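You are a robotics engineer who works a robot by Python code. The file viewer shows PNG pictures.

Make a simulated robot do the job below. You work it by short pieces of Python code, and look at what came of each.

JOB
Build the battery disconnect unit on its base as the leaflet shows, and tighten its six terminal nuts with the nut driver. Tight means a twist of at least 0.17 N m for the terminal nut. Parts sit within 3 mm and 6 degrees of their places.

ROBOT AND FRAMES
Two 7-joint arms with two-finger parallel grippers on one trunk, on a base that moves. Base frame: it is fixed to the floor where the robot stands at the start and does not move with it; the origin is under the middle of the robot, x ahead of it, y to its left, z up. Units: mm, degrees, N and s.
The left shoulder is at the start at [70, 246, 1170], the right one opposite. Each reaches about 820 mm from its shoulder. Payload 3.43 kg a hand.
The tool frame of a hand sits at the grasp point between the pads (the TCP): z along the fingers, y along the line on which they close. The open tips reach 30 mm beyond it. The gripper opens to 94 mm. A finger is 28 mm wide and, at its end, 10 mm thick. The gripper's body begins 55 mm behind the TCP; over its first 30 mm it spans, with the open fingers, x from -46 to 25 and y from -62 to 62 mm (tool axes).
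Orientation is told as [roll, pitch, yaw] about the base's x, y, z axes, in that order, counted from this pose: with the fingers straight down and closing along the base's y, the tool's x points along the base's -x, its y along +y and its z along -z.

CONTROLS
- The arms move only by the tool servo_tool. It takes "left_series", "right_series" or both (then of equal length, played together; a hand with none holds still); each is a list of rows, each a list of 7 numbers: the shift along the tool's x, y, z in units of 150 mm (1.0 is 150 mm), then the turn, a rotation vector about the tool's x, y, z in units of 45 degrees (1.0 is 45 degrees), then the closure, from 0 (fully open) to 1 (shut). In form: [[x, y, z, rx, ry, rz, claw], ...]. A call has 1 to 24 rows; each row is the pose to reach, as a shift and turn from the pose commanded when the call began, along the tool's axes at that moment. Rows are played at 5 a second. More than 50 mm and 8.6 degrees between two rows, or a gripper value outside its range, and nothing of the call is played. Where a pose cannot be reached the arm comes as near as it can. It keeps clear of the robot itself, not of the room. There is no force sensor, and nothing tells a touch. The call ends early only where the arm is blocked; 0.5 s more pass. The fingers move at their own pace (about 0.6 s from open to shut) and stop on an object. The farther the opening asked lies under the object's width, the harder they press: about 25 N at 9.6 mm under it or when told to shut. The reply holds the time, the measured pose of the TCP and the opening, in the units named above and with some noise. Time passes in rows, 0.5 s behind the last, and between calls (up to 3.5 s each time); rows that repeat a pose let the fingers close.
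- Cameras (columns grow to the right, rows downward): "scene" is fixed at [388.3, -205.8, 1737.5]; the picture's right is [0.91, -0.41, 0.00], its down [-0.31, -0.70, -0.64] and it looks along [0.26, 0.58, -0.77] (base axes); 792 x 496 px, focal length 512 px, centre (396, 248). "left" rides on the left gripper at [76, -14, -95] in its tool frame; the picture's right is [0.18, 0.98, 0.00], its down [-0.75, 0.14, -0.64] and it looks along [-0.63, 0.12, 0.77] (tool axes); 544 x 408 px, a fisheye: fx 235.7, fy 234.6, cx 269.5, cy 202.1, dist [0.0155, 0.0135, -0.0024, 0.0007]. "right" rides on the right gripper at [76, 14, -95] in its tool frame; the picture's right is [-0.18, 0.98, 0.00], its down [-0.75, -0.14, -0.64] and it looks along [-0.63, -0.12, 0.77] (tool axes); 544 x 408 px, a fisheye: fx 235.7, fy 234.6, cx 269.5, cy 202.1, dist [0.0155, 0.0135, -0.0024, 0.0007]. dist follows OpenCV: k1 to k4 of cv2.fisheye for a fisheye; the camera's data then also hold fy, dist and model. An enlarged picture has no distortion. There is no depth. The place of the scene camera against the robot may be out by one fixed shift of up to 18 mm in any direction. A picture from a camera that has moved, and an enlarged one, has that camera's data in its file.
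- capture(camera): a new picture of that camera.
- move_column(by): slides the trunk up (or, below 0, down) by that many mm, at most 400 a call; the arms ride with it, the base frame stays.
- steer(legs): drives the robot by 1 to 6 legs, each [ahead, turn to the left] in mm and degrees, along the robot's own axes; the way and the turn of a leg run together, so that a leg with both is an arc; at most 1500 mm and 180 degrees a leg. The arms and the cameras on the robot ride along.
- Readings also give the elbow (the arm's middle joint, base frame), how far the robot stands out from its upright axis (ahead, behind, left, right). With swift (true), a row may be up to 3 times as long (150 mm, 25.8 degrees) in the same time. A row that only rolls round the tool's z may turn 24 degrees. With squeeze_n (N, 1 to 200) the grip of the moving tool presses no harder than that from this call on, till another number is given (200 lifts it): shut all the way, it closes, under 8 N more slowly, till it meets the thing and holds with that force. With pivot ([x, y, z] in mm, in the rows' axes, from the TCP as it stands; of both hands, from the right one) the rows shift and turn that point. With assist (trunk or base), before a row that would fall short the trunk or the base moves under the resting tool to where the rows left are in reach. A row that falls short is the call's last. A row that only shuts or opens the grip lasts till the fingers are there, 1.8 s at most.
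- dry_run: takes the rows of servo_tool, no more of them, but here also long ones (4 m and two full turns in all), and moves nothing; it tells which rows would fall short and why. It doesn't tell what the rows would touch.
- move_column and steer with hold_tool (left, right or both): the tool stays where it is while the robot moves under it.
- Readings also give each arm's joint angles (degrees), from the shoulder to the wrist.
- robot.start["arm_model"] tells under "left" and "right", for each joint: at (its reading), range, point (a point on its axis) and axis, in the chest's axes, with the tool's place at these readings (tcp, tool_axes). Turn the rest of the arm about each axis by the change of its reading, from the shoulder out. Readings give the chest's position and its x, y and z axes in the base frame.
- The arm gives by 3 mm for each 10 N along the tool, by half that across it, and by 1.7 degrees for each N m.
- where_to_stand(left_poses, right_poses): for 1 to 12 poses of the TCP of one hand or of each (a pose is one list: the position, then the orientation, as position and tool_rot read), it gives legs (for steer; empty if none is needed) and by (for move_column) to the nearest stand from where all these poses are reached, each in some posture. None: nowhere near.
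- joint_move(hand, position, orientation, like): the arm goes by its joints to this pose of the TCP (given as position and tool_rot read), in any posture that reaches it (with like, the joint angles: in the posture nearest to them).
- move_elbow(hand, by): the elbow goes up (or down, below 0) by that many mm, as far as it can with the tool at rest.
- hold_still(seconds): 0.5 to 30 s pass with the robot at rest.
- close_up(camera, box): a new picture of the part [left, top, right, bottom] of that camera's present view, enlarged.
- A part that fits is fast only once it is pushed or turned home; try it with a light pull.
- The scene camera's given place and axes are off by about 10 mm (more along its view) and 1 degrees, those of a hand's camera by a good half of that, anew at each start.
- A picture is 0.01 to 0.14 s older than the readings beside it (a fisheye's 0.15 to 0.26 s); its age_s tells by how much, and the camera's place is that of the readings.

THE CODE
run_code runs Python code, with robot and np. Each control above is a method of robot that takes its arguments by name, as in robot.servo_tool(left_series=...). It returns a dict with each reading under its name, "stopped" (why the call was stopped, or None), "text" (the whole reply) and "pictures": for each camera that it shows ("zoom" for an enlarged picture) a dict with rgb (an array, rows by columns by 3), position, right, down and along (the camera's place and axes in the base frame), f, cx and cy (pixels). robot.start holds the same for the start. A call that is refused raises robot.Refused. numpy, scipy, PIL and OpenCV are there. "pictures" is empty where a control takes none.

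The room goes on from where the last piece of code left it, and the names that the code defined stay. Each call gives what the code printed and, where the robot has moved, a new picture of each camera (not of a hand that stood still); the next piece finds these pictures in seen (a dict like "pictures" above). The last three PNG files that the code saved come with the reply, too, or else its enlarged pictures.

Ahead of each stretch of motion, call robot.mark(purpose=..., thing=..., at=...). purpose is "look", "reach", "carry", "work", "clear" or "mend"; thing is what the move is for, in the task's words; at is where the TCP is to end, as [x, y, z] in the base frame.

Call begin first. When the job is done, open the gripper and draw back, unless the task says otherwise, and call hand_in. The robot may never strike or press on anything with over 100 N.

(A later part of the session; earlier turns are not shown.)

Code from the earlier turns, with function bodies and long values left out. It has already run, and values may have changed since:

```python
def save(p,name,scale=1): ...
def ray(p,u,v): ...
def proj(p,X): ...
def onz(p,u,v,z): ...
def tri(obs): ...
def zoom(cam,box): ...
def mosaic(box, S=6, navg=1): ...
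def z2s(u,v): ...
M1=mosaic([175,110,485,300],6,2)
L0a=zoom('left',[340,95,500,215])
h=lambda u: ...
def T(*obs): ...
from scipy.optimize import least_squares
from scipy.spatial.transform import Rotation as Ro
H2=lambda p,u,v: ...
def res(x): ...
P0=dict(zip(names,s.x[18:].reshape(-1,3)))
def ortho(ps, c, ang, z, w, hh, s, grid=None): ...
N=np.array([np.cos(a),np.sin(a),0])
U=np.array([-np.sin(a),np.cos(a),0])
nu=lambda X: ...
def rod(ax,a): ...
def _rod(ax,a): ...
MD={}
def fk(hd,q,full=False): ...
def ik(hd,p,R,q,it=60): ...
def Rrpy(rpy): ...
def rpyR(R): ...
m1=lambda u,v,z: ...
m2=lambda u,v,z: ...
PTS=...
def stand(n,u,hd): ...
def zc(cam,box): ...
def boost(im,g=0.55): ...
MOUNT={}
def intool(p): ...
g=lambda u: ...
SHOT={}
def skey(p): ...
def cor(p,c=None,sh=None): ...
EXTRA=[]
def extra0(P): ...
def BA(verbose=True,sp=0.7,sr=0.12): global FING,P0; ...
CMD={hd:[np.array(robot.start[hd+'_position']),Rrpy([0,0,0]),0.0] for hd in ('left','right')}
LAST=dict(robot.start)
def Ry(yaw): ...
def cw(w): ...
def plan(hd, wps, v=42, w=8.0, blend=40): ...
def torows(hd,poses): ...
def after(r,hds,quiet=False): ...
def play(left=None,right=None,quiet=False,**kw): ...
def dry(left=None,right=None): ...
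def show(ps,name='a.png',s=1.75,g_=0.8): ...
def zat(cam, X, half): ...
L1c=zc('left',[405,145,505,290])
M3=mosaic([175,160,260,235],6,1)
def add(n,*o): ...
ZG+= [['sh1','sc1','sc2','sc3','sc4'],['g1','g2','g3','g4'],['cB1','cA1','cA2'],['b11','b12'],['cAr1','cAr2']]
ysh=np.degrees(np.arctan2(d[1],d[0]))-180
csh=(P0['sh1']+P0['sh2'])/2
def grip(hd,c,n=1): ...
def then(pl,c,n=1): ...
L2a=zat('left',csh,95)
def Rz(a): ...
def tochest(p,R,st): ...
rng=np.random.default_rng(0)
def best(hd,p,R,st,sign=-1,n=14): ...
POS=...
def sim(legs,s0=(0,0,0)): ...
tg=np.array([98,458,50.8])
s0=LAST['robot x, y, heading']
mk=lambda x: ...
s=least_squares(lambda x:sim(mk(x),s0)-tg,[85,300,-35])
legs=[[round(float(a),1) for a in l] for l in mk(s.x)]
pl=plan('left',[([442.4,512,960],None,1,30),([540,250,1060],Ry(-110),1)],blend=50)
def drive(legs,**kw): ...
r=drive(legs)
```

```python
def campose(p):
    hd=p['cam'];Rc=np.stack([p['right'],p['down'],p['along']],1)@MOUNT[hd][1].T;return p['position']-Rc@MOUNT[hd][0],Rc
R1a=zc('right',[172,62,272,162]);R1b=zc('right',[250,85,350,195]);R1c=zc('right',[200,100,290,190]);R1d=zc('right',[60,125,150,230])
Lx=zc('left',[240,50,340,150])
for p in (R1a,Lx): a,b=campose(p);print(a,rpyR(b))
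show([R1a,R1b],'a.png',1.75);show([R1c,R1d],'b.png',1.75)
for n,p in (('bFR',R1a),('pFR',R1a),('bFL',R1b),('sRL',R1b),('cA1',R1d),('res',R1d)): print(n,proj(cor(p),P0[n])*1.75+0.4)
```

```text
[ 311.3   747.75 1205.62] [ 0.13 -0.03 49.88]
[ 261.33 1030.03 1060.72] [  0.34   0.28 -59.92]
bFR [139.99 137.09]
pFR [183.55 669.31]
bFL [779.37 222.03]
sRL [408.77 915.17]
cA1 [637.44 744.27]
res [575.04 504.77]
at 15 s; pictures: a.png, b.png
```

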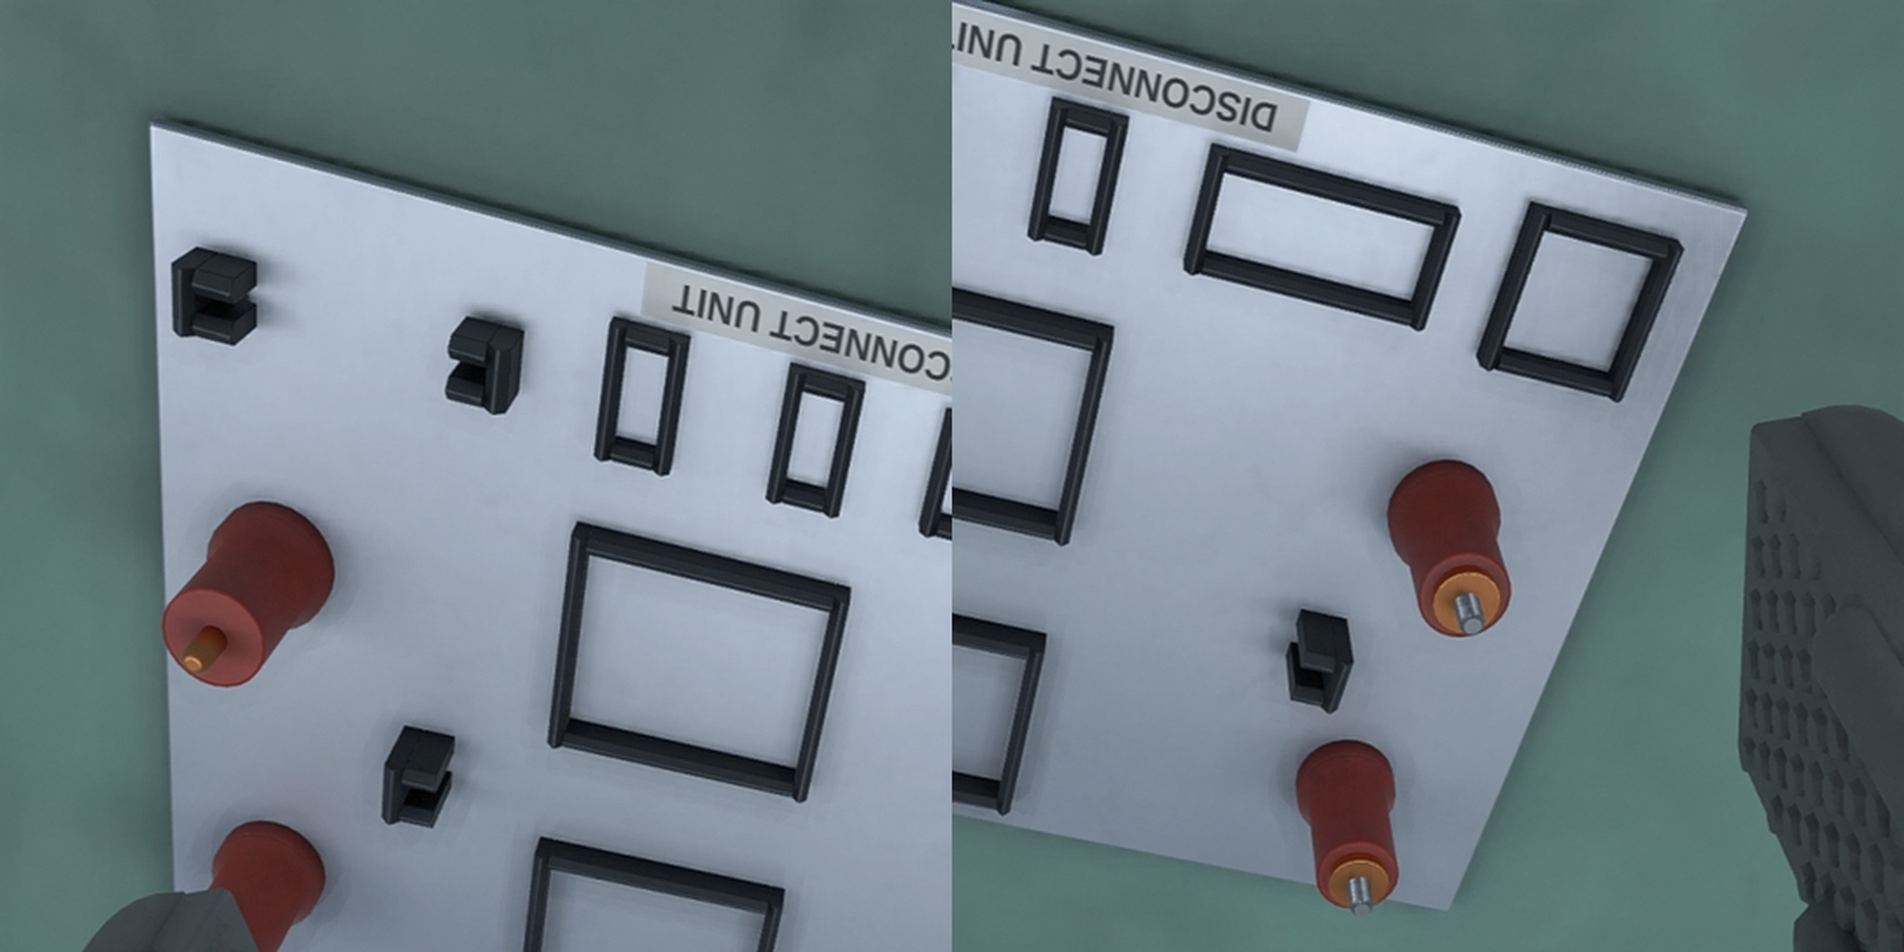

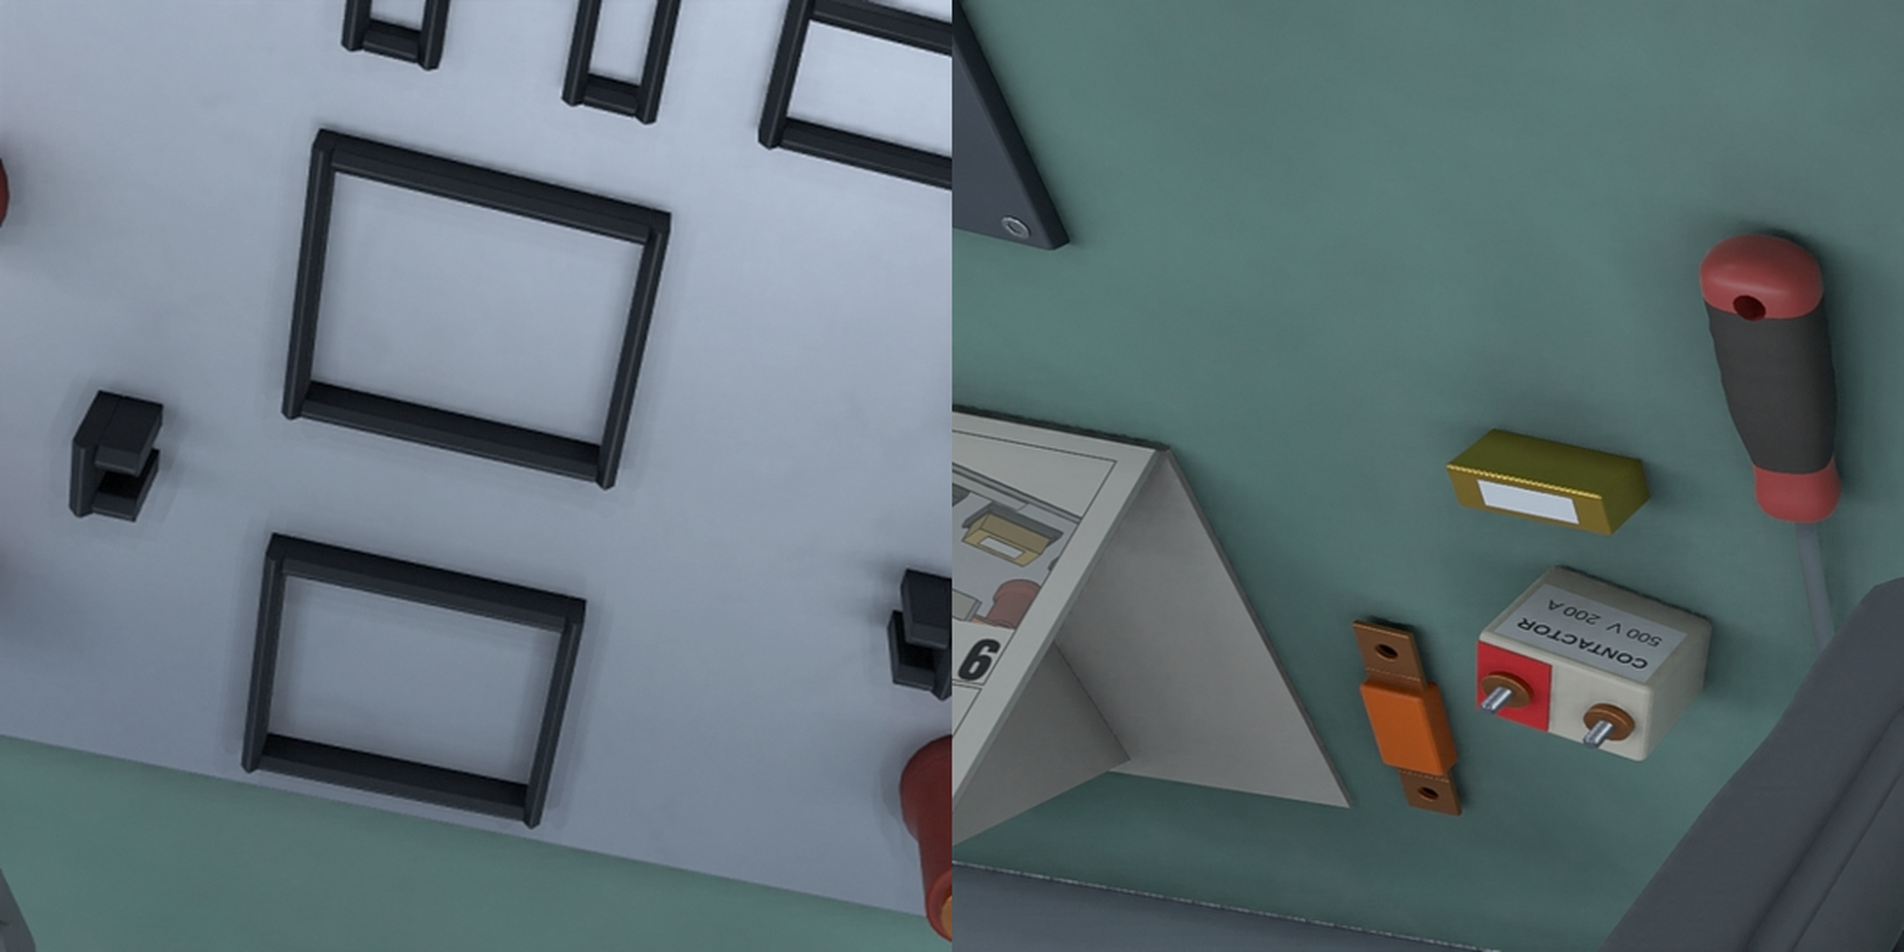

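```python
G=lambda p,u,v:(p,g(u-952 if u>=952 else u),g(v))
add('bFR',G(R1a,151,125));add('pFR',G(R1a,194,661));add('bFL',G(R1b,1747,212));add('bBL',G(R1b,1448,910));add('sRL',G(R1b,1361,909))
add('sFL',G(R1b,1471,625),H2(L0a,761,637))
add('t3',G(R1d,1015,227));add('dh',G(R1d,1749,307));add('res',G(R1d,1528,502));add('cA1',G(R1d,1590,742));add('cA2',G(R1d,1488,708))
add('b11',G(R1d,1386,651));add('b12',G(R1d,1428,793));add('cAr1',G(R1d,1551,665));add('cAr2',G(R1d,1548,731))
add('lb1',G(R1b,1297,151),(M3,h(466),h(464)),H2(L0a,543,451));add('lb2',G(R1a,641,311),(M3,h(748),h(663)),H2(L0a,305,512))
add('bFL',(M3,h(108),h(282)))
add('lf',G(R1d,1352,807),H2(L1c,345,947))
ZG+=[['bFR','bBL','lb1','lb2'],['sFL','sRL']]
EXTRA.append(lambda P:list((P['bFL']+P['bBR']-P['bFR']-P['bBL'])[:2]/0.3))
sd=BA()
for n in ('bFR','bFL','bBR','bBL','sFL','sRL','pFR','pBR','cA1','cA2','cAr1','b11','b12','res','lf','t1','cB1','cB2','sh1'): print(n,P0[n],sd[n])
print({k:v.round(2) for k,v in SHOT.items()})
def setbase():
    global BO,BY,BN,BU
    BO=(P0['bFR']+P0['bFL']+P0['bBR']+P0['bBL'])/4;d=P0['bFL']+P0['bBL']-P0['bFR']-P0['bBR'];BY=np.degrees(np.arctan2(d[1],d[0]))-90
    BN=Rz(BY)[:,0];BU=Rz(BY)[:,1];print('base',BO,BY)
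setbase()
toB=lambda X:Rz(BY).T@(np.array(X,float)-BO)
frB=lambda n,u,z:BO+Rz(BY)@np.array([n,u,z],float)
for n in ('bFR','bFL','bBR','bBL','sFL','sRL','pFR','pBR'): print(n,toB(P0[n]))
save(ortho([R1a,R1b,R1c],BO,BY,BO[2]+8,320,220,6,20),'a.png')
```

```text
cost 33.7 n 171 
 [[-7.89 -1.55 -7.92  0.18 -0.75  0.87]
 [-3.19 -3.42 -1.37 -0.04 -0.1  -0.41]
 [ 2.28  2.67  4.29 -0.39  0.49 -0.73]] 
sd [2.41 2.83 2.28 0.14 0.13 0.11 0.36 0.52 1.29 0.14 0.12 0.11 0.35 0.57 1.3  0.16 0.11 0.11] fing [13.77 48.2  29.98] outl []
bFR [400.08 619.73 867.17] [0.94 0.71 1.59]
bFL [265.22 887.66 867.13] [1.14 1.25 1.61]
bBR [585.41 713.22 867.21] [1.31 1.09 1.6 ]
bBL [450.54 981.2  867.2 ] [1.42 1.55 1.62]
sFL [361.36 885.98 928.58] [1.16 1.35 1.85]
sRL [436.96 924.25 928.58] [1.3  1.52 1.85]
pFR [463.61 681.64 932.79] [0.98 0.79 1.52]
pBR [539.41 720.26 932.8 ] [1.26 1.38 1.55]
cA1 [784.53 621.46 920.12] [1.57 1.13 1.6 ]
cA2 [790.67 587.81 919.96] [1.56 1.1  1.6 ]
cAr1 [769.77 597.11 906.95] [1.52 1.08 1.64]
b11 [856.5  533.41 867.6 ] [1.78 1.21 1.8 ]
b12 [938.45 562.57 867.6 ] [2.54 1.39 1.82]
res [718.43 567.13 886.6 ] [1.44 0.97 1.65]
lf [979.49 536.06 862.39] [4.34 1.51 2.5 ]
t1 [493.72 308.17 868.44] [1.04 0.71 1.55]
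cB1 [714.43 -15.38 919.96] [1.72 1.19 1.59]
cB2 [737.3  -40.48 919.91] [1.81 1.26 1.61]
sh1 [411.73 557.44 870.89] [0.89 0.64 1.46]
{('left', np.float64(278.5), np.float64(452.7), np.float64(1246.0)): array([ 0.65, -0.22, -0.39,  0.02,  0.09, -0.03]), ('right', np.float64(281.3), np.float64(41.4), np.float64(1299.5)): array([-0.12,  0.37, -0.38, -0.07,  0.  , -0.05]), ('left', np.float64(386.8), np.float64(565.8), np.float64(1070.3)): array([-0.61, -0.32,  0.18,  0.02, -0.07, -0.04]), ('right', np.float64(251.6), np.float64(698.6), np.float64(1300.6)): array([-0.83,  0.35,  0.86, -0.  , -0.03, -0.05])}
base [425.31 800.45 867.18] 26.716396660528176
bFR [-103.79 -150.09   -0.01]
bFL [-103.79  149.87   -0.05]
bBR [ 103.79 -149.89    0.03]
bBL [103.79 150.11   0.02]
sFL [-18.68 105.14  61.4 ]
sRL [ 66.05 105.34  61.4 ]
pFR [ -19.21 -123.35   65.61]
pBR [  65.86 -122.93   65.62]
at 15 s; pictures: a.png
```

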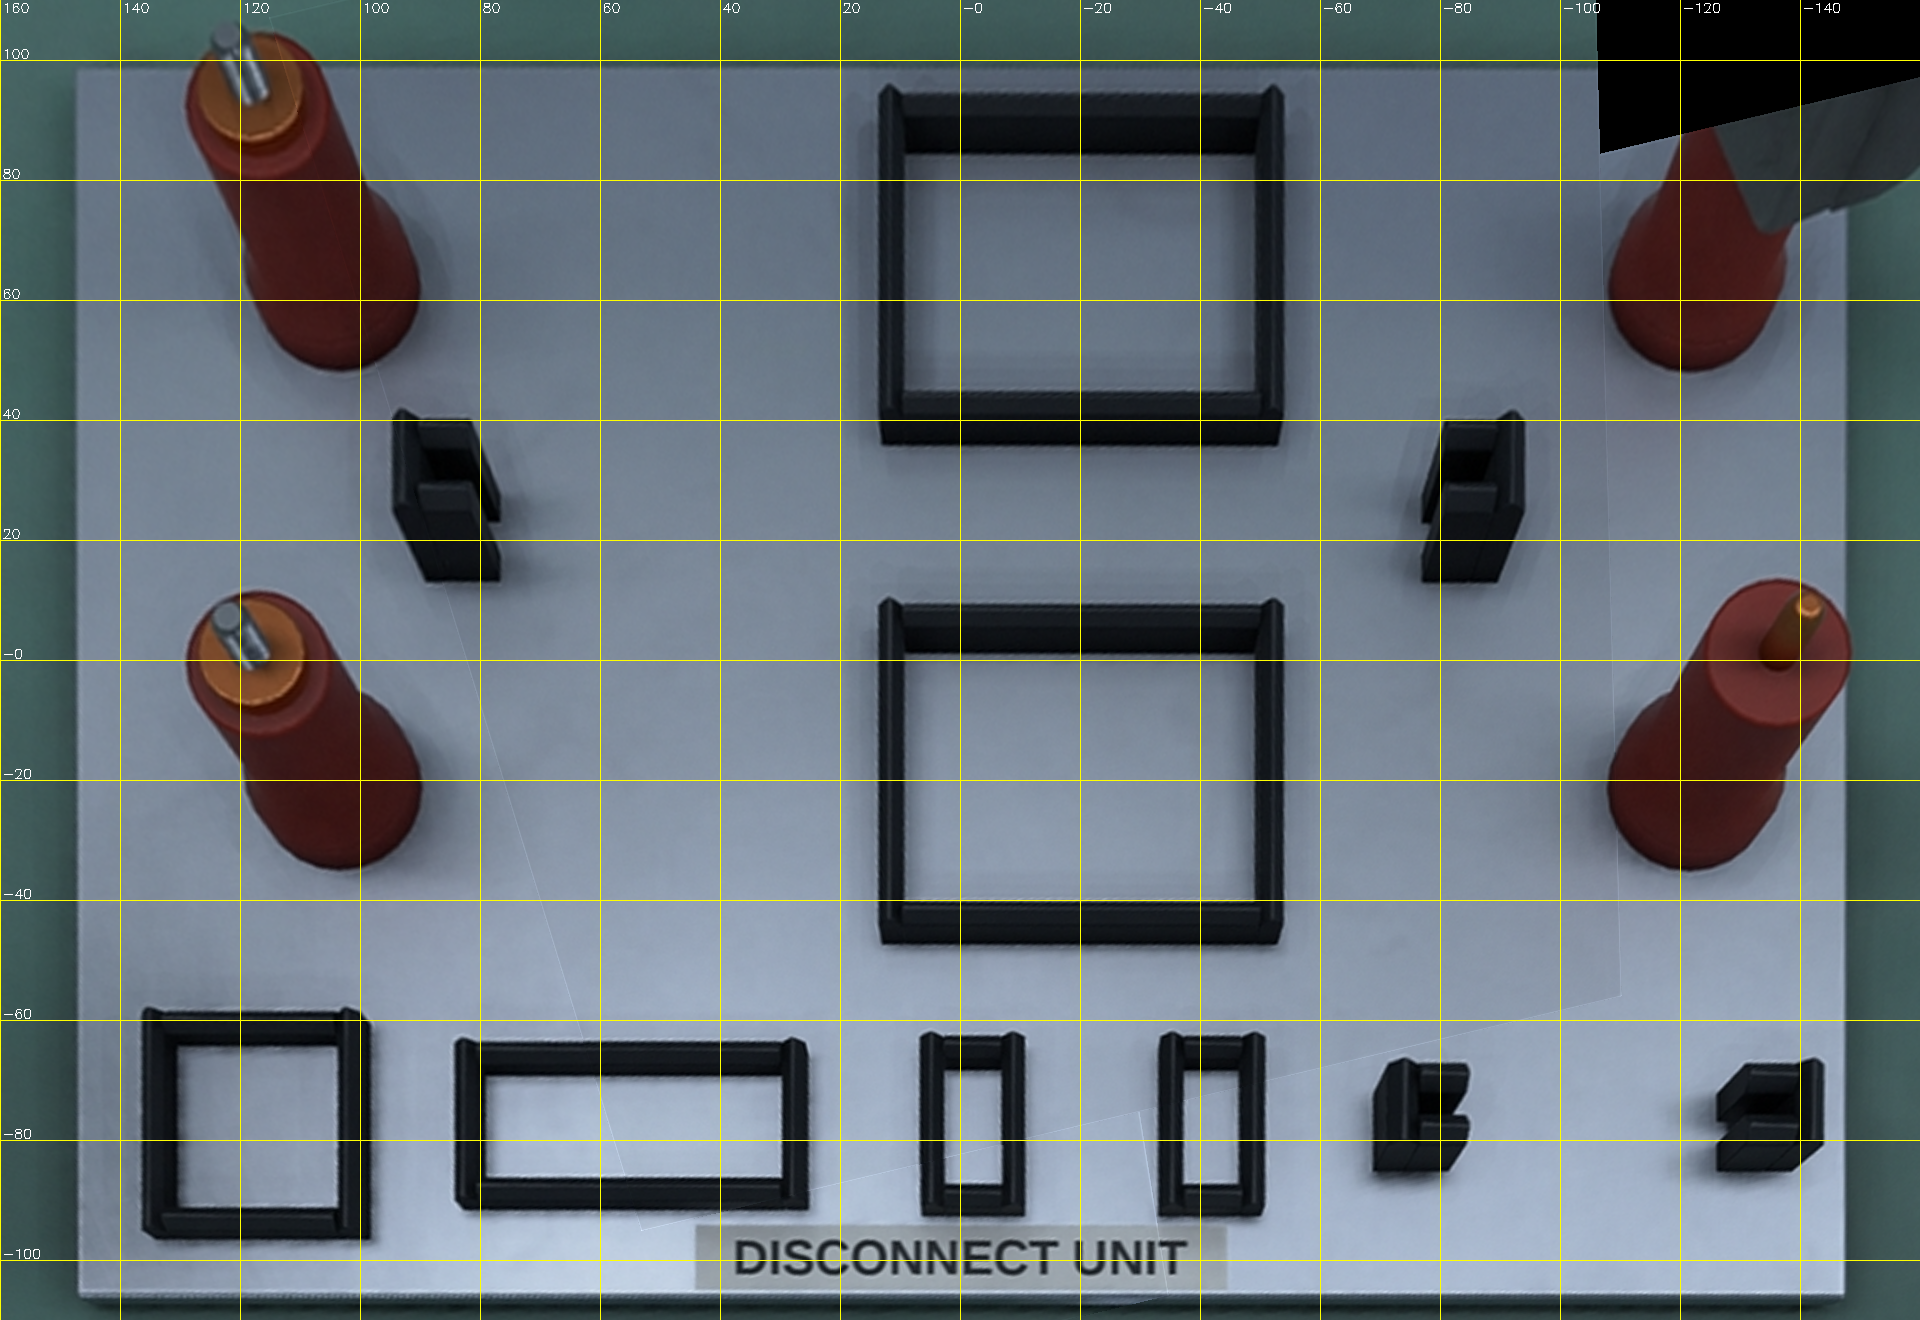

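```python
def stnow():
    c=LAST['chest position'];return [c[0],c[1],LAST['robot x, y, heading'][2],c[2]]
def fkw(hd,q):
    st=stnow();p,R,ax,pt=fk(hd,q,True);Q=Rz(st[2]);o=np.array([st[0],st[1],st[3]])
    return Q@p+o,Q@R,pt@Q.T+o
cA=(P0['cA1']+P0['cA2'])/2;d=P0['cA1']-P0['cA2'];yA=np.degrees(np.arctan2(d[1],d[0]))-90;print(cA,yA)
q0=np.array(LAST['right_joint angles']);tp=np.array([cA[0]-12,cA[1],1030])
pc,Rc=tochest(tp,Ry(yA),stnow())
for seed in ([125,20,20,80,-20,-75,50],[120,30,40,80,-40,-75,60],[125,10,-10,80,20,-75,20]):
    q1,e=ik('right',pc,Rc,seed);print(q1,e,'elbow',fkw('right',q1)[2][3])
    print([tuple(nu(fkw('right',q0+(q1-q0)*t)[0]).round()) for t in np.linspace(0,1,9)])
```

```text
[787.6  604.64 920.04] 10.333631321072332
[143.86  35.46   7.44  82.61 -15.69 -75.72  62.81] 1.8830047547710883e-05 elbow [ 569.32  370.43 1344.23]
[(np.float64(577.0), np.float64(568.0), np.float64(1204.0)), (np.float64(710.0), np.float64(611.0), np.float64(1213.0)), (np.float64(819.0), np.float64(628.0), np.float64(1248.0)), (np.float64(889.0), np.float64(628.0), np.float64(1280.0)), (np.float64(924.0), np.float64(616.0), np.float64(1282.0)), (np.float64(939.0), np.float64(586.0), np.float64(1241.0)), (np.float64(947.0), np.float64(520.0), np.float64(1165.0)), (np.float64(952.0), np.float64(409.0), np.float64(1083.0)), (np.float64(949.0), np.float64(257.0), np.float64(1030.0))]
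[137.87  49.79  26.83  82.6  -31.59 -87.84  76.83] 5.2359652580646684e-05 elbow [ 597.92  330.37 1297.77]
[(np.float64(577.0), np.float64(568.0), np.float64(1204.0)), (np.float64(711.0), np.float64(617.0), np.float64(1230.0)), (np.float64(815.0), np.float64(637.0), np.float64(1283.0)), (np.float64(875.0), np.float64(637.0), np.float64(1329.0)), (np.float64(899.0), np.float64(623.0), np.float64(1335.0)), (np.float64(907.0), np.float64(591.0), np.float64(1287.0)), (np.float64(918.0), np.float64(525.0), np.float64(1197.0)), (np.float64(935.0), np.float64(411.0), np.float64(1098.0)), (np.float64(949.0), np.float64(257.0), np.float64(1030.0))]
[141.07   9.29 -18.82  82.61  24.31 -67.98  34.89] 0.0057349293237013614 elbow [ 509.4   468.06 1372.75]
[(np.float64(577.0), np.float64(568.0), np.float64(1204.0)), (np.float64(700.0), np.float64(606.0), np.float64(1179.0)), (np.float64(810.0), np.float64(620.0), np.float64(1172.0)), (np.float64(892.0), np.float64(616.0), np.float64(1172.0)), (np.float64(944.0), np.float64(600.0), np.float64(1161.0)), (np.float64(971.0), np.float64(563.0), np.float64(1131.0)), (np.float64(979.0), np.float64(497.0), np.float64(1084.0)), (np.float64(972.0), np.float64(392.0), np.float64(1042.0)), (np.float64(949.0), np.float64(257.0), np.float64(1030.0))]
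at 15 s; pictures: none, as the robot has not moved
```

```python
robot.mark(purpose='reach',thing='rear contactor',at=[float(cA[0]),float(cA[1]),910])
def jmove(hd,p,R,like=None):
    kw=dict(like=[float(a) for a in like]) if like is not None else {}
    r=robot.joint_move(hand=hd,position=[float(a) for a in p],orientation=[float(a) for a in rpyR(R)],**kw)
    CMD[hd][0]=np.array(p,float);CMD[hd][1]=R.copy();after(r,[hd]);return r
r=jmove('right',tp,Ry(yA),[141,42,17,82,-24,-81,70]);print(r['text'])
R2a=zat('right',cA-[0,0,15],55);R2b=zat('right',(P0['b11']+P0['b12'])/2,60)
print(campose(R2a)[0],rpyR(campose(R2a)[1]))
show([R2a,R2b])
for n,p in (('cA1',R2a),('cA2',R2a),('b11',R2b),('b12',R2b)): print(n,proj(cor(p),P0[n])*1.75+0.4)
```

```text
right t 19.4 cmd [ 775.6   604.64 1030.  ] err [ 1.1  -0.04  0.9 ] [ 0.1   0.02 -0.03] camerr None w 94.0 q [142.7, 41.0, 13.7, 82.9, -22.2, -79.3, 68.0] chest 1171.7
time_s: 19.4
left_position: [262.5, 1030.1, 1059.8]
left_tool_rot: [0.2, 0.2, -60.0]
left_gripper_width: 27.3
left_joint angles: [149.6, -4.1, -3.9, 92.3, 24.8, -67.3, -96.1]
left_elbow: [84.7, 786.7, 1403.4]
right_position: [776.7, 604.6, 1030.9]
right_tool_rot: [0.1, 0.0, 10.3]
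right_gripper_width: 94.0
right_joint angles: [142.7, 41.0, 13.7, 82.9, -22.2, -79.3, 68.0]
right_elbow: [580.9, 352.1, 1329.2]
trunk travel left (down, up): [-750.0, 90.0]
robot x, y, heading: [102.7, 457.4, 50.0]
stands out: [602.0, 272.0, 351.0, 503.0]
chest position: [104.6, 456.4, 1171.7]
chest axes: [[0.6441, 0.7649, -0.0003], [-0.7649, 0.6441, 0.0], [0.0002, 0.0002, 1.0]]
[ 775.28  604.43 1030.38] [ 0.21  0.04 10.44]
cA1 [618.58 548.6 ]
cA2 [340.79 593.96]
b11 [399.29 298.66]
b12 [603.89 649.39]
at 19 s; pictures: scene, right, a.png
```

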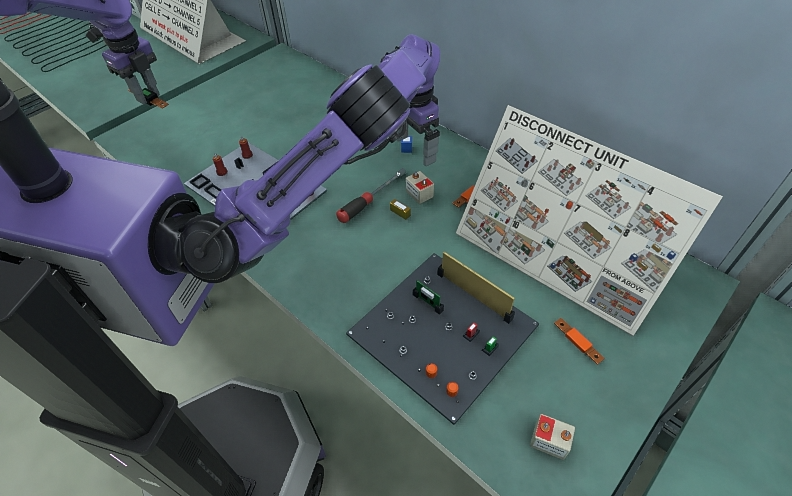

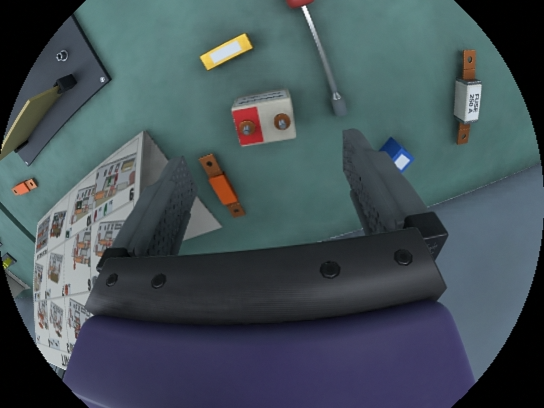

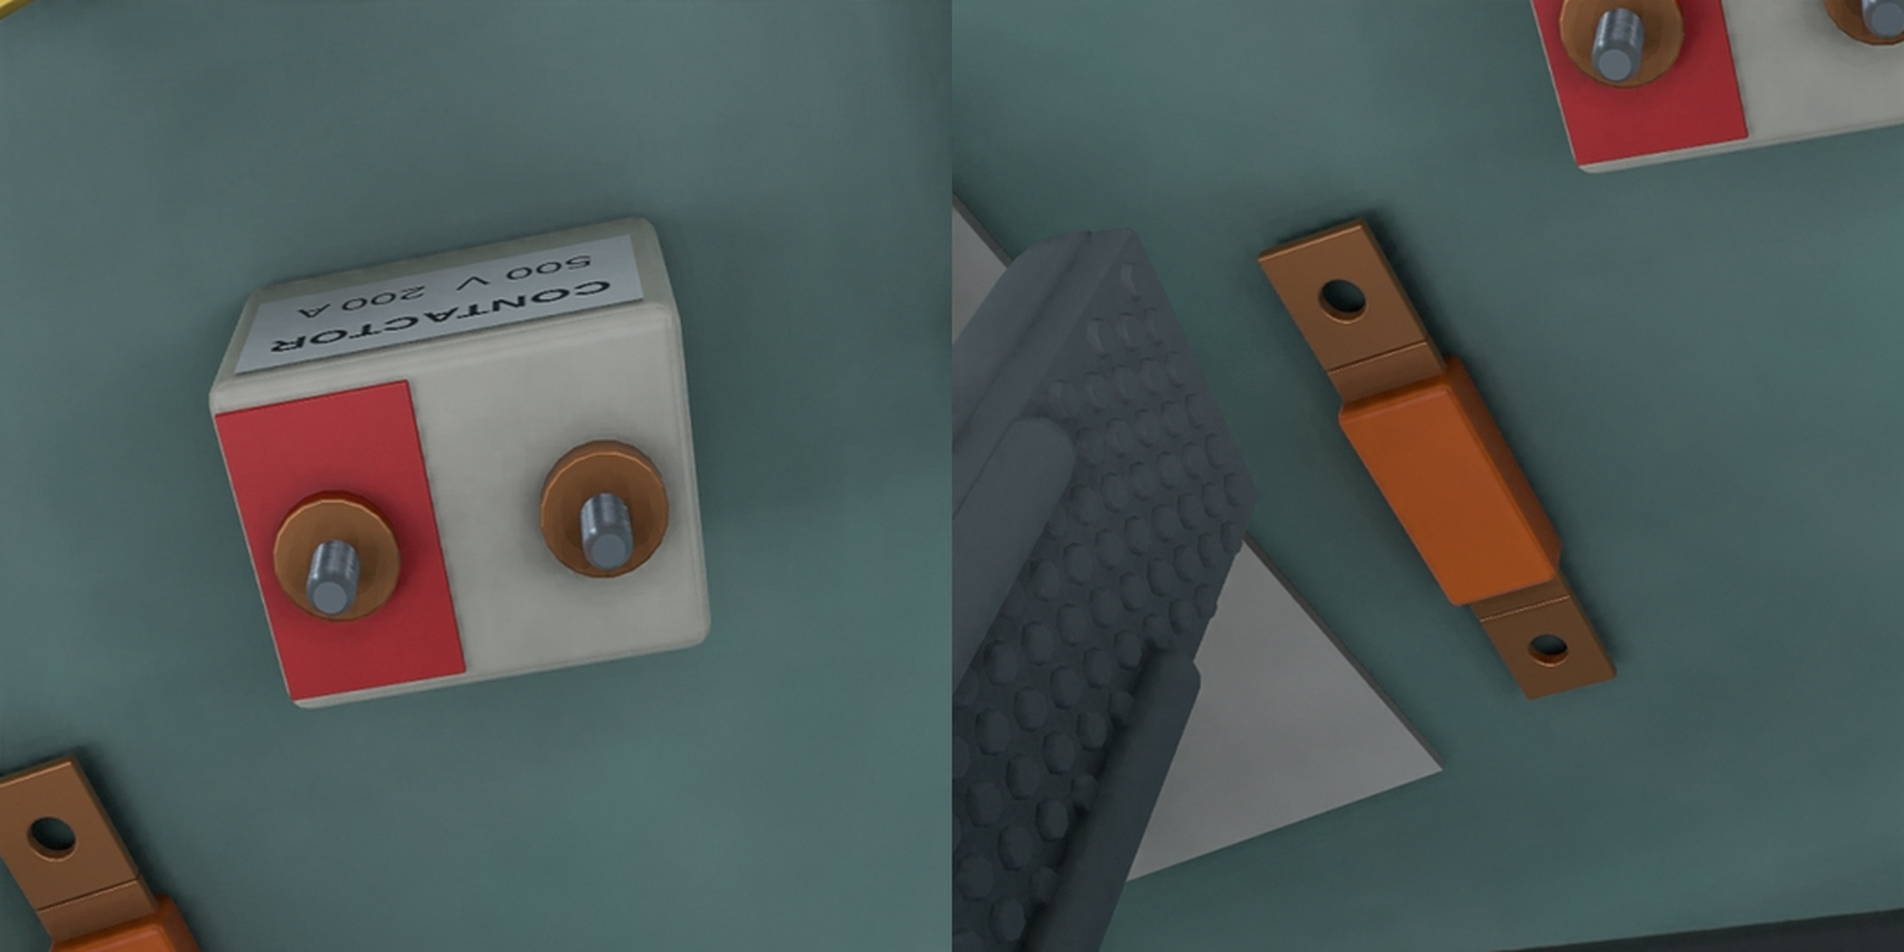

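```python
add('cA1',G(R2a,608,550));add('cA2',G(R2a,331,598));add('cAr1',G(R2a,407,380));add('cAr2',G(R2a,466,671))
add('b11',G(R2b,1342,300));add('b12',G(R2b,1548,650));add('lf',G(R2b,1444,770))
R2c=zc('right',[430,50,510,150]);R2d=zc('right',[355,115,435,195]);R2e=zc('right',[190,15,270,95]);R2f=zc('right',[255,0,385,125])
show([R2c,R2d],'a.png');show([R2e,R2f],'b.png')
```

```text
at 19 s; pictures: a.png, b.png
```

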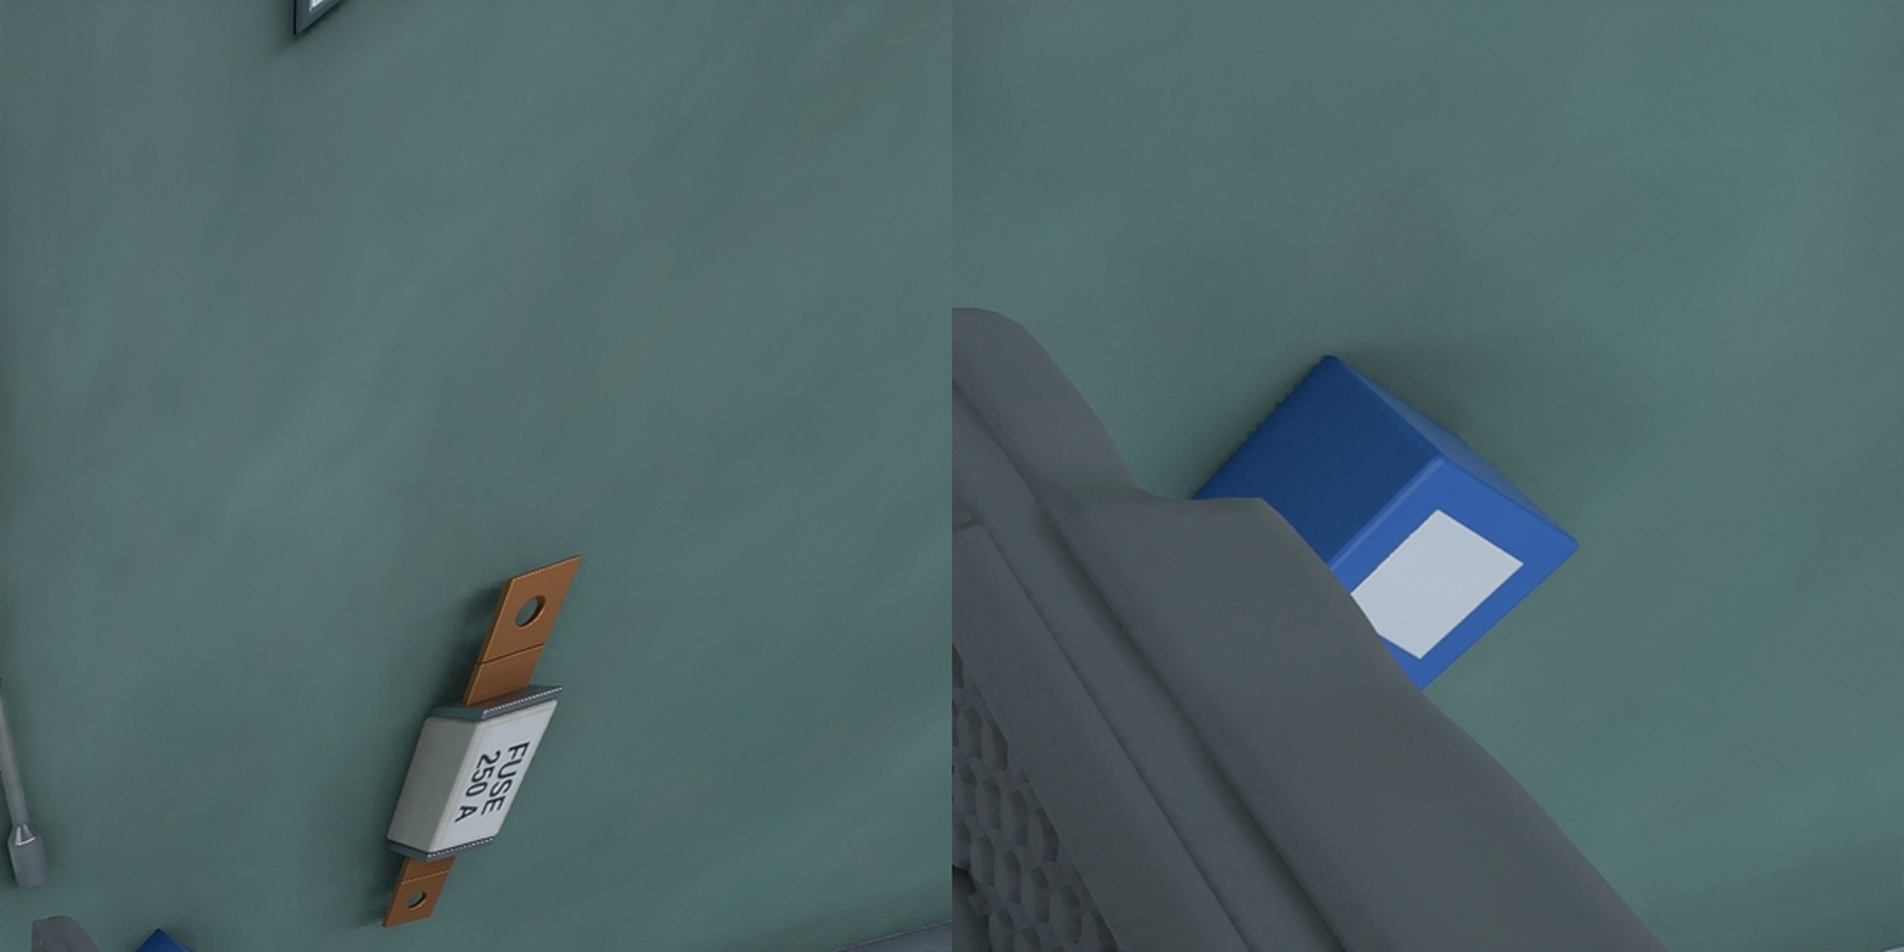

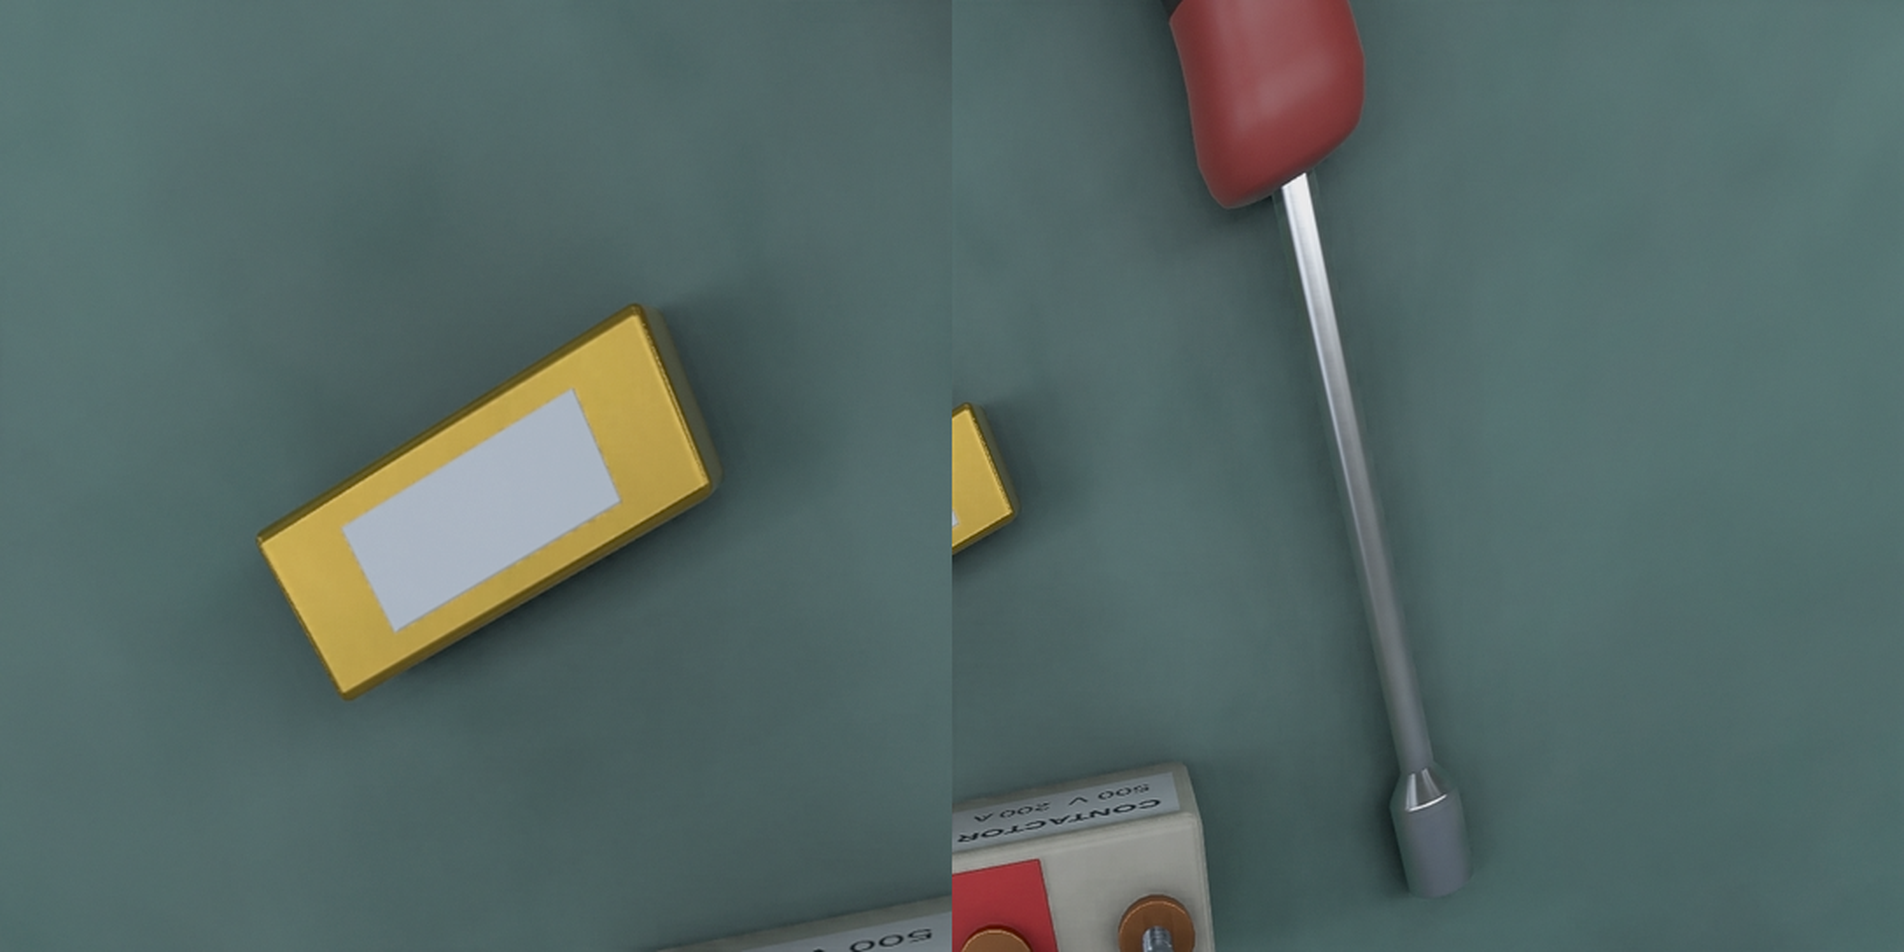

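```python
add('fu1',G(R2c,530,610));add('fu2',(M1,1213,99),G(R2c,417,898))
add('rl1',(M1,1371,187),G(R2d,1438,510));add('rl2',(M1,1371,162),G(R2d,1523,564));add('rl3',(M1,1410,163),G(R2d,1420,659));add('rl4',(M1,1409,188))
add('rs1',(M1,1313,562),G(R2e,573,389),G(R1d,1574,498),H2(L1c,275,623));add('rs2',(M1,1331,547),G(R2e,621,502),G(R1d,1578,524),H2(L1c,307,634))
add('rs3',(M1,1390,581),G(R2e,397,632),G(R1d,1483,504),H2(L1c,206,703));add('rs4',(M1,1373,598),G(R2e,342,529),G(R1d,1477,479),H2(L1c,175,693))
ZG+=[['fu1','fu2'],['rel','rl1','rl2','rl3','rl4'],['res','rs1','rs2','rs3','rs4']]
sd=BA()
setbase()
for n in ('cA1','cA2','cAr1','cAr2','b11','b12','fu1','fu2','rl1','rl2','rl3','rl4','rs1','rs2','rs3','rs4','lf','sh1'): print(n,P0[n],sd[n])
cA=(P0['cA1']+P0['cA2'])/2;d=P0['cA1']-P0['cA2'];yA=np.degrees(np.arctan2(d[1],d[0]))-90;d=P0['cAr2']-P0['cAr1'];print(cA,yA,np.degrees(np.arctan2(d[1],d[0])),np.linalg.norm(P0['cA1']-P0['cA2']))
zt=P0['cAr1'][2]
for u,v in ((216,414),(293,700),(709,630),(678,312)): print(Rz(yA).T@(onz(cor(R2a),g(u),g(v),zt-0.5)-cA))
```

```text
cost 40.7 n 219 
 [[-7.83 -2.09 -7.56  0.15 -0.76  0.92]
 [-3.12 -3.44 -1.4  -0.05 -0.13 -0.38]
 [ 2.28  2.71  4.33 -0.37  0.49 -0.69]] 
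sd [2.15 2.47 1.85 0.12 0.11 0.09 0.35 0.51 1.29 0.14 0.12 0.1  0.33 0.54 1.3  0.14 0.1  0.1 ] fing [13.77 48.19 29.98] outl []
base [425.43 799.97 867.52] 26.66769760591744
cA1 [784.48 620.73 920.36] [1.02 0.7  1.43]
cA2 [790.9  587.15 920.16] [1.03 0.7  1.43]
cAr1 [769.21 596.44 907.32] [1.   0.68 1.44]
cAr2 [806.5  603.36 907.24] [1.08 0.73 1.44]
b11 [856.14 532.63 868.05] [1.25 0.82 1.55]
b12 [937.81 561.7  868.06] [1.64 0.93 1.57]
fu1 [687.06 844.59 876.7 ] [1.15 2.39 2.46]
fu2 [789.64 878.01 876.7 ] [1.61 2.69 2.48]
rl1 [819.3  768.71 894.89] [1.57 1.81 2.48]
rl2 [827.08 783.61 894.92] [1.63 1.95 2.48]
rl3 [842.08 775.88 894.91] [1.74 1.9  2.48]
rl4 [834.28 760.6  894.9 ] [1.83 2.51 2.49]
rs1 [706.98 577.79 886.8 ] [0.97 0.64 1.4 ]
rs2 [716.72 582.17 886.95] [0.97 0.65 1.4 ]
rs3 [729.18 555.03 886.93] [0.98 0.67 1.4 ]
rs4 [719.56 550.48 886.77] [0.98 0.66 1.4 ]
lf [978.64 535.06 863.03] [2.25 1.02 1.88]
sh1 [411.72 557.23 871.19] [0.8  0.56 1.37]
[787.69 603.94 920.26] 10.810882267635137 10.513399745391991 34.18776313580801
[-19.65 -27.64 -13.44]
[ 18.59 -27.98 -13.44]
[ 18.57  28.58 -13.44]
[-21.33  28.96 -13.44]
at 19 s; pictures: none, as the robot has not moved
```

```python
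def mark(pu,th,at): robot.mark(purpose=pu,thing=th,at=[round(float(a),1) for a in at])
gp=np.array([787.6,604.1,910.5])
pl=plan('right',[(gp+[0,0,60],Ry(10.7),cw(80),35),(gp,None,cw(78),22)]);r=play(right=then(pl,1.0,2))
R3a=zat('right',cA-[0,0,20],80)
assert 54<r['right_gripper_width']<60
tg=frB(66,-20,0);tg[2]=942
mark('carry','rear contactor',[tg[0],tg[1],916])
pl=plan('right',[([gp[0],gp[1],1015],None,1,35),([tg[0],tg[1],1015],Ry(BY),1),(tg,None,1,25)],blend=45);dry(right=pl)
r=play(right=pl)
R4a=zat('right',tg-[0,0,45],85);show([R3a,R4a])
```

```text
right t 22.2 cmd [787.6 604.1 910.5] err [0.1 0.8 0.9] [-0.43  0.12  0.1 ] camerr None w 57.7 q [125.5, 41.2, 16.0, 78.5, -29.0, -64.6, 61.8] chest 1171.8
dry 16 every row is in reach
right t 25.9 cmd [493.39 811.72 942.  ] err [0.01 0.28 0.4 ] [ 0.09 -0.18 -0.17] camerr None w 57.7 q [127.2, 3.8, 33.3, 89.2, -22.0, -59.0, 84.5] chest 1172.0
at 26 s; pictures: scene, right, a.png
```

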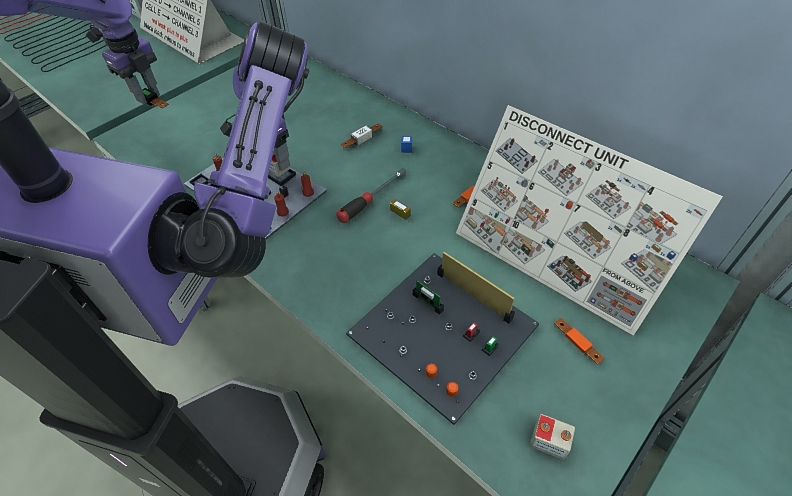

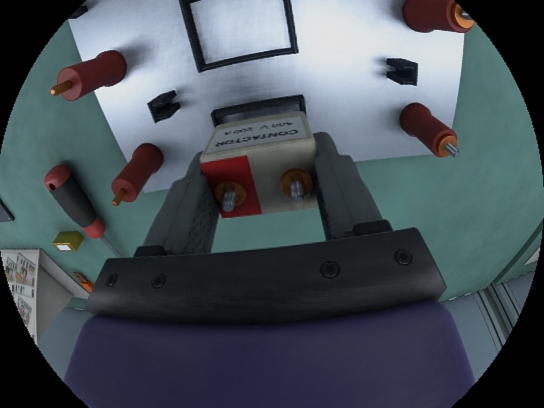

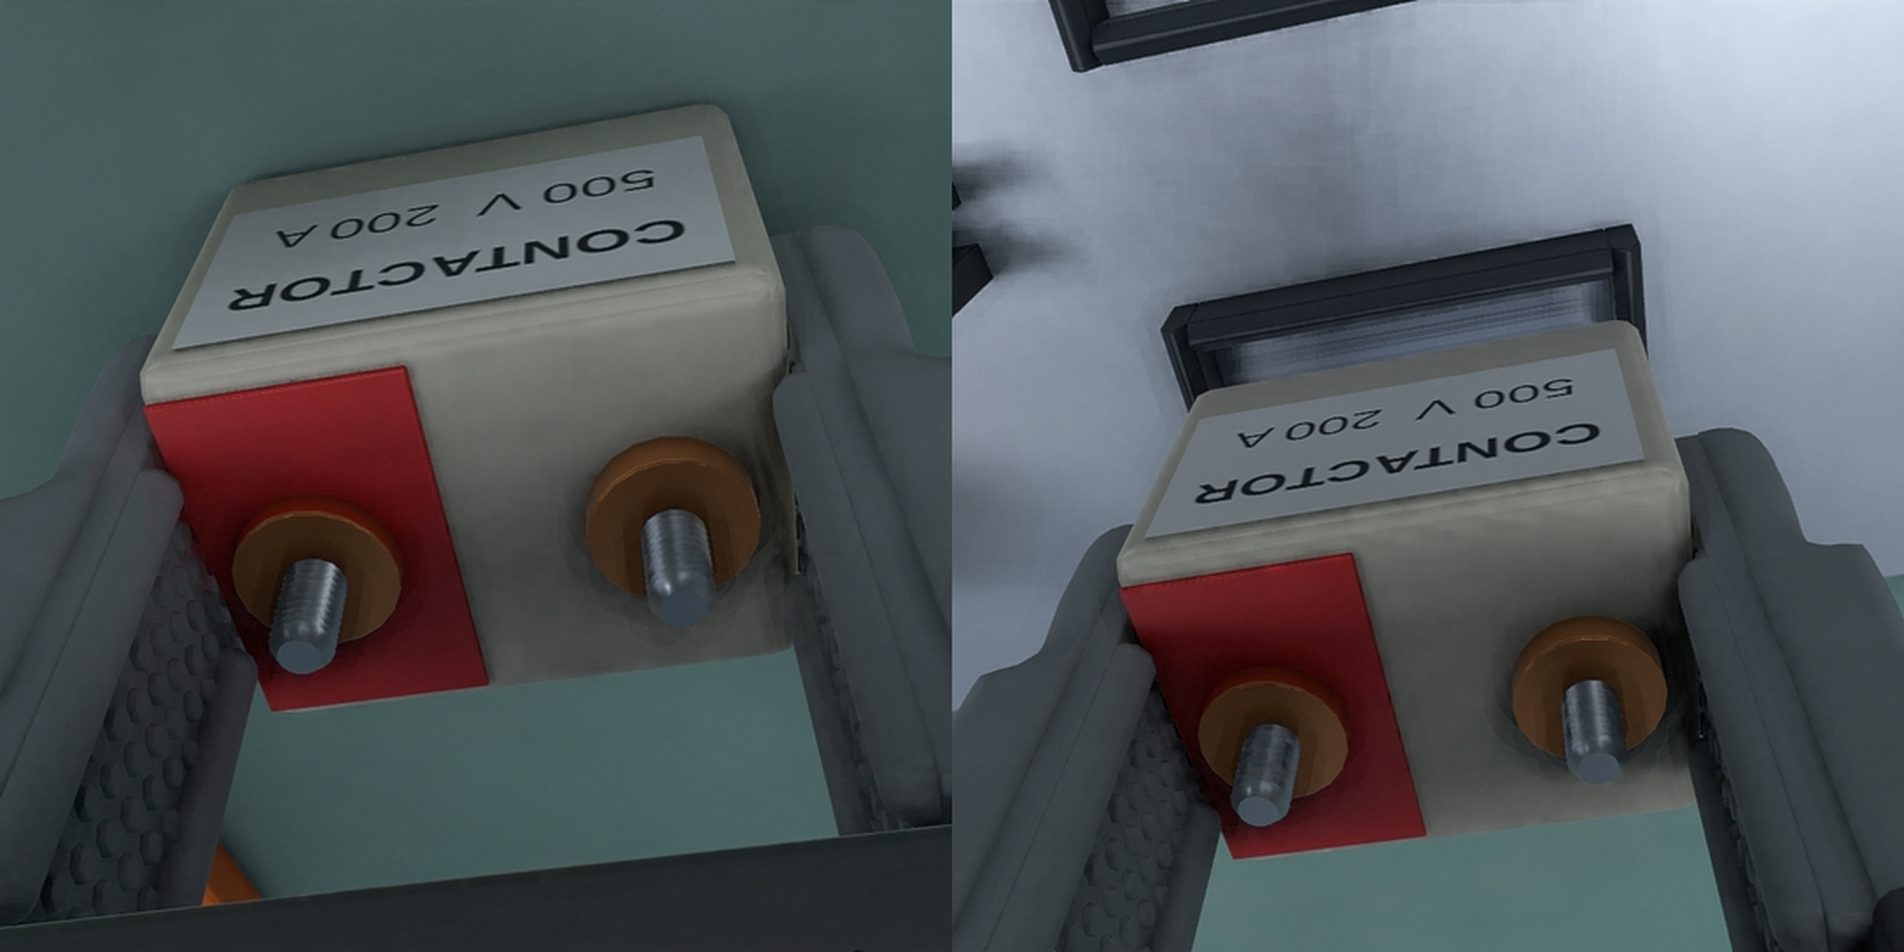

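```python
R4b=zc('right',[40,40,180,215]);R4c=zc('right',[370,0,490,165]);R4d=zc('right',[180,20,320,140])
show([R4b,R4c],'a.png');show([R4d],'b.png',2.5)
for zt in (-10.5,-9.5,-8.5):
    a_,b_=[onz(cor(intool(R4a)),g(u-952),g(v),zt) for u,v in ((1597,766),(1258,811))];print(zt,a_,b_,np.linalg.norm(a_-b_))
```

```text
-10.5 [  0.78  16.69 -10.5 ] [  0.65 -17.09 -10.5 ] 33.7869101739139
-9.5 [-0.06 16.71 -9.5 ] [ -0.2  -17.49  -9.5 ] 34.194357150813296
-8.5 [-0.9  16.72 -8.5 ] [ -1.05 -17.88  -8.5 ] 34.6018041277127
at 26 s; pictures: a.png, b.png
```

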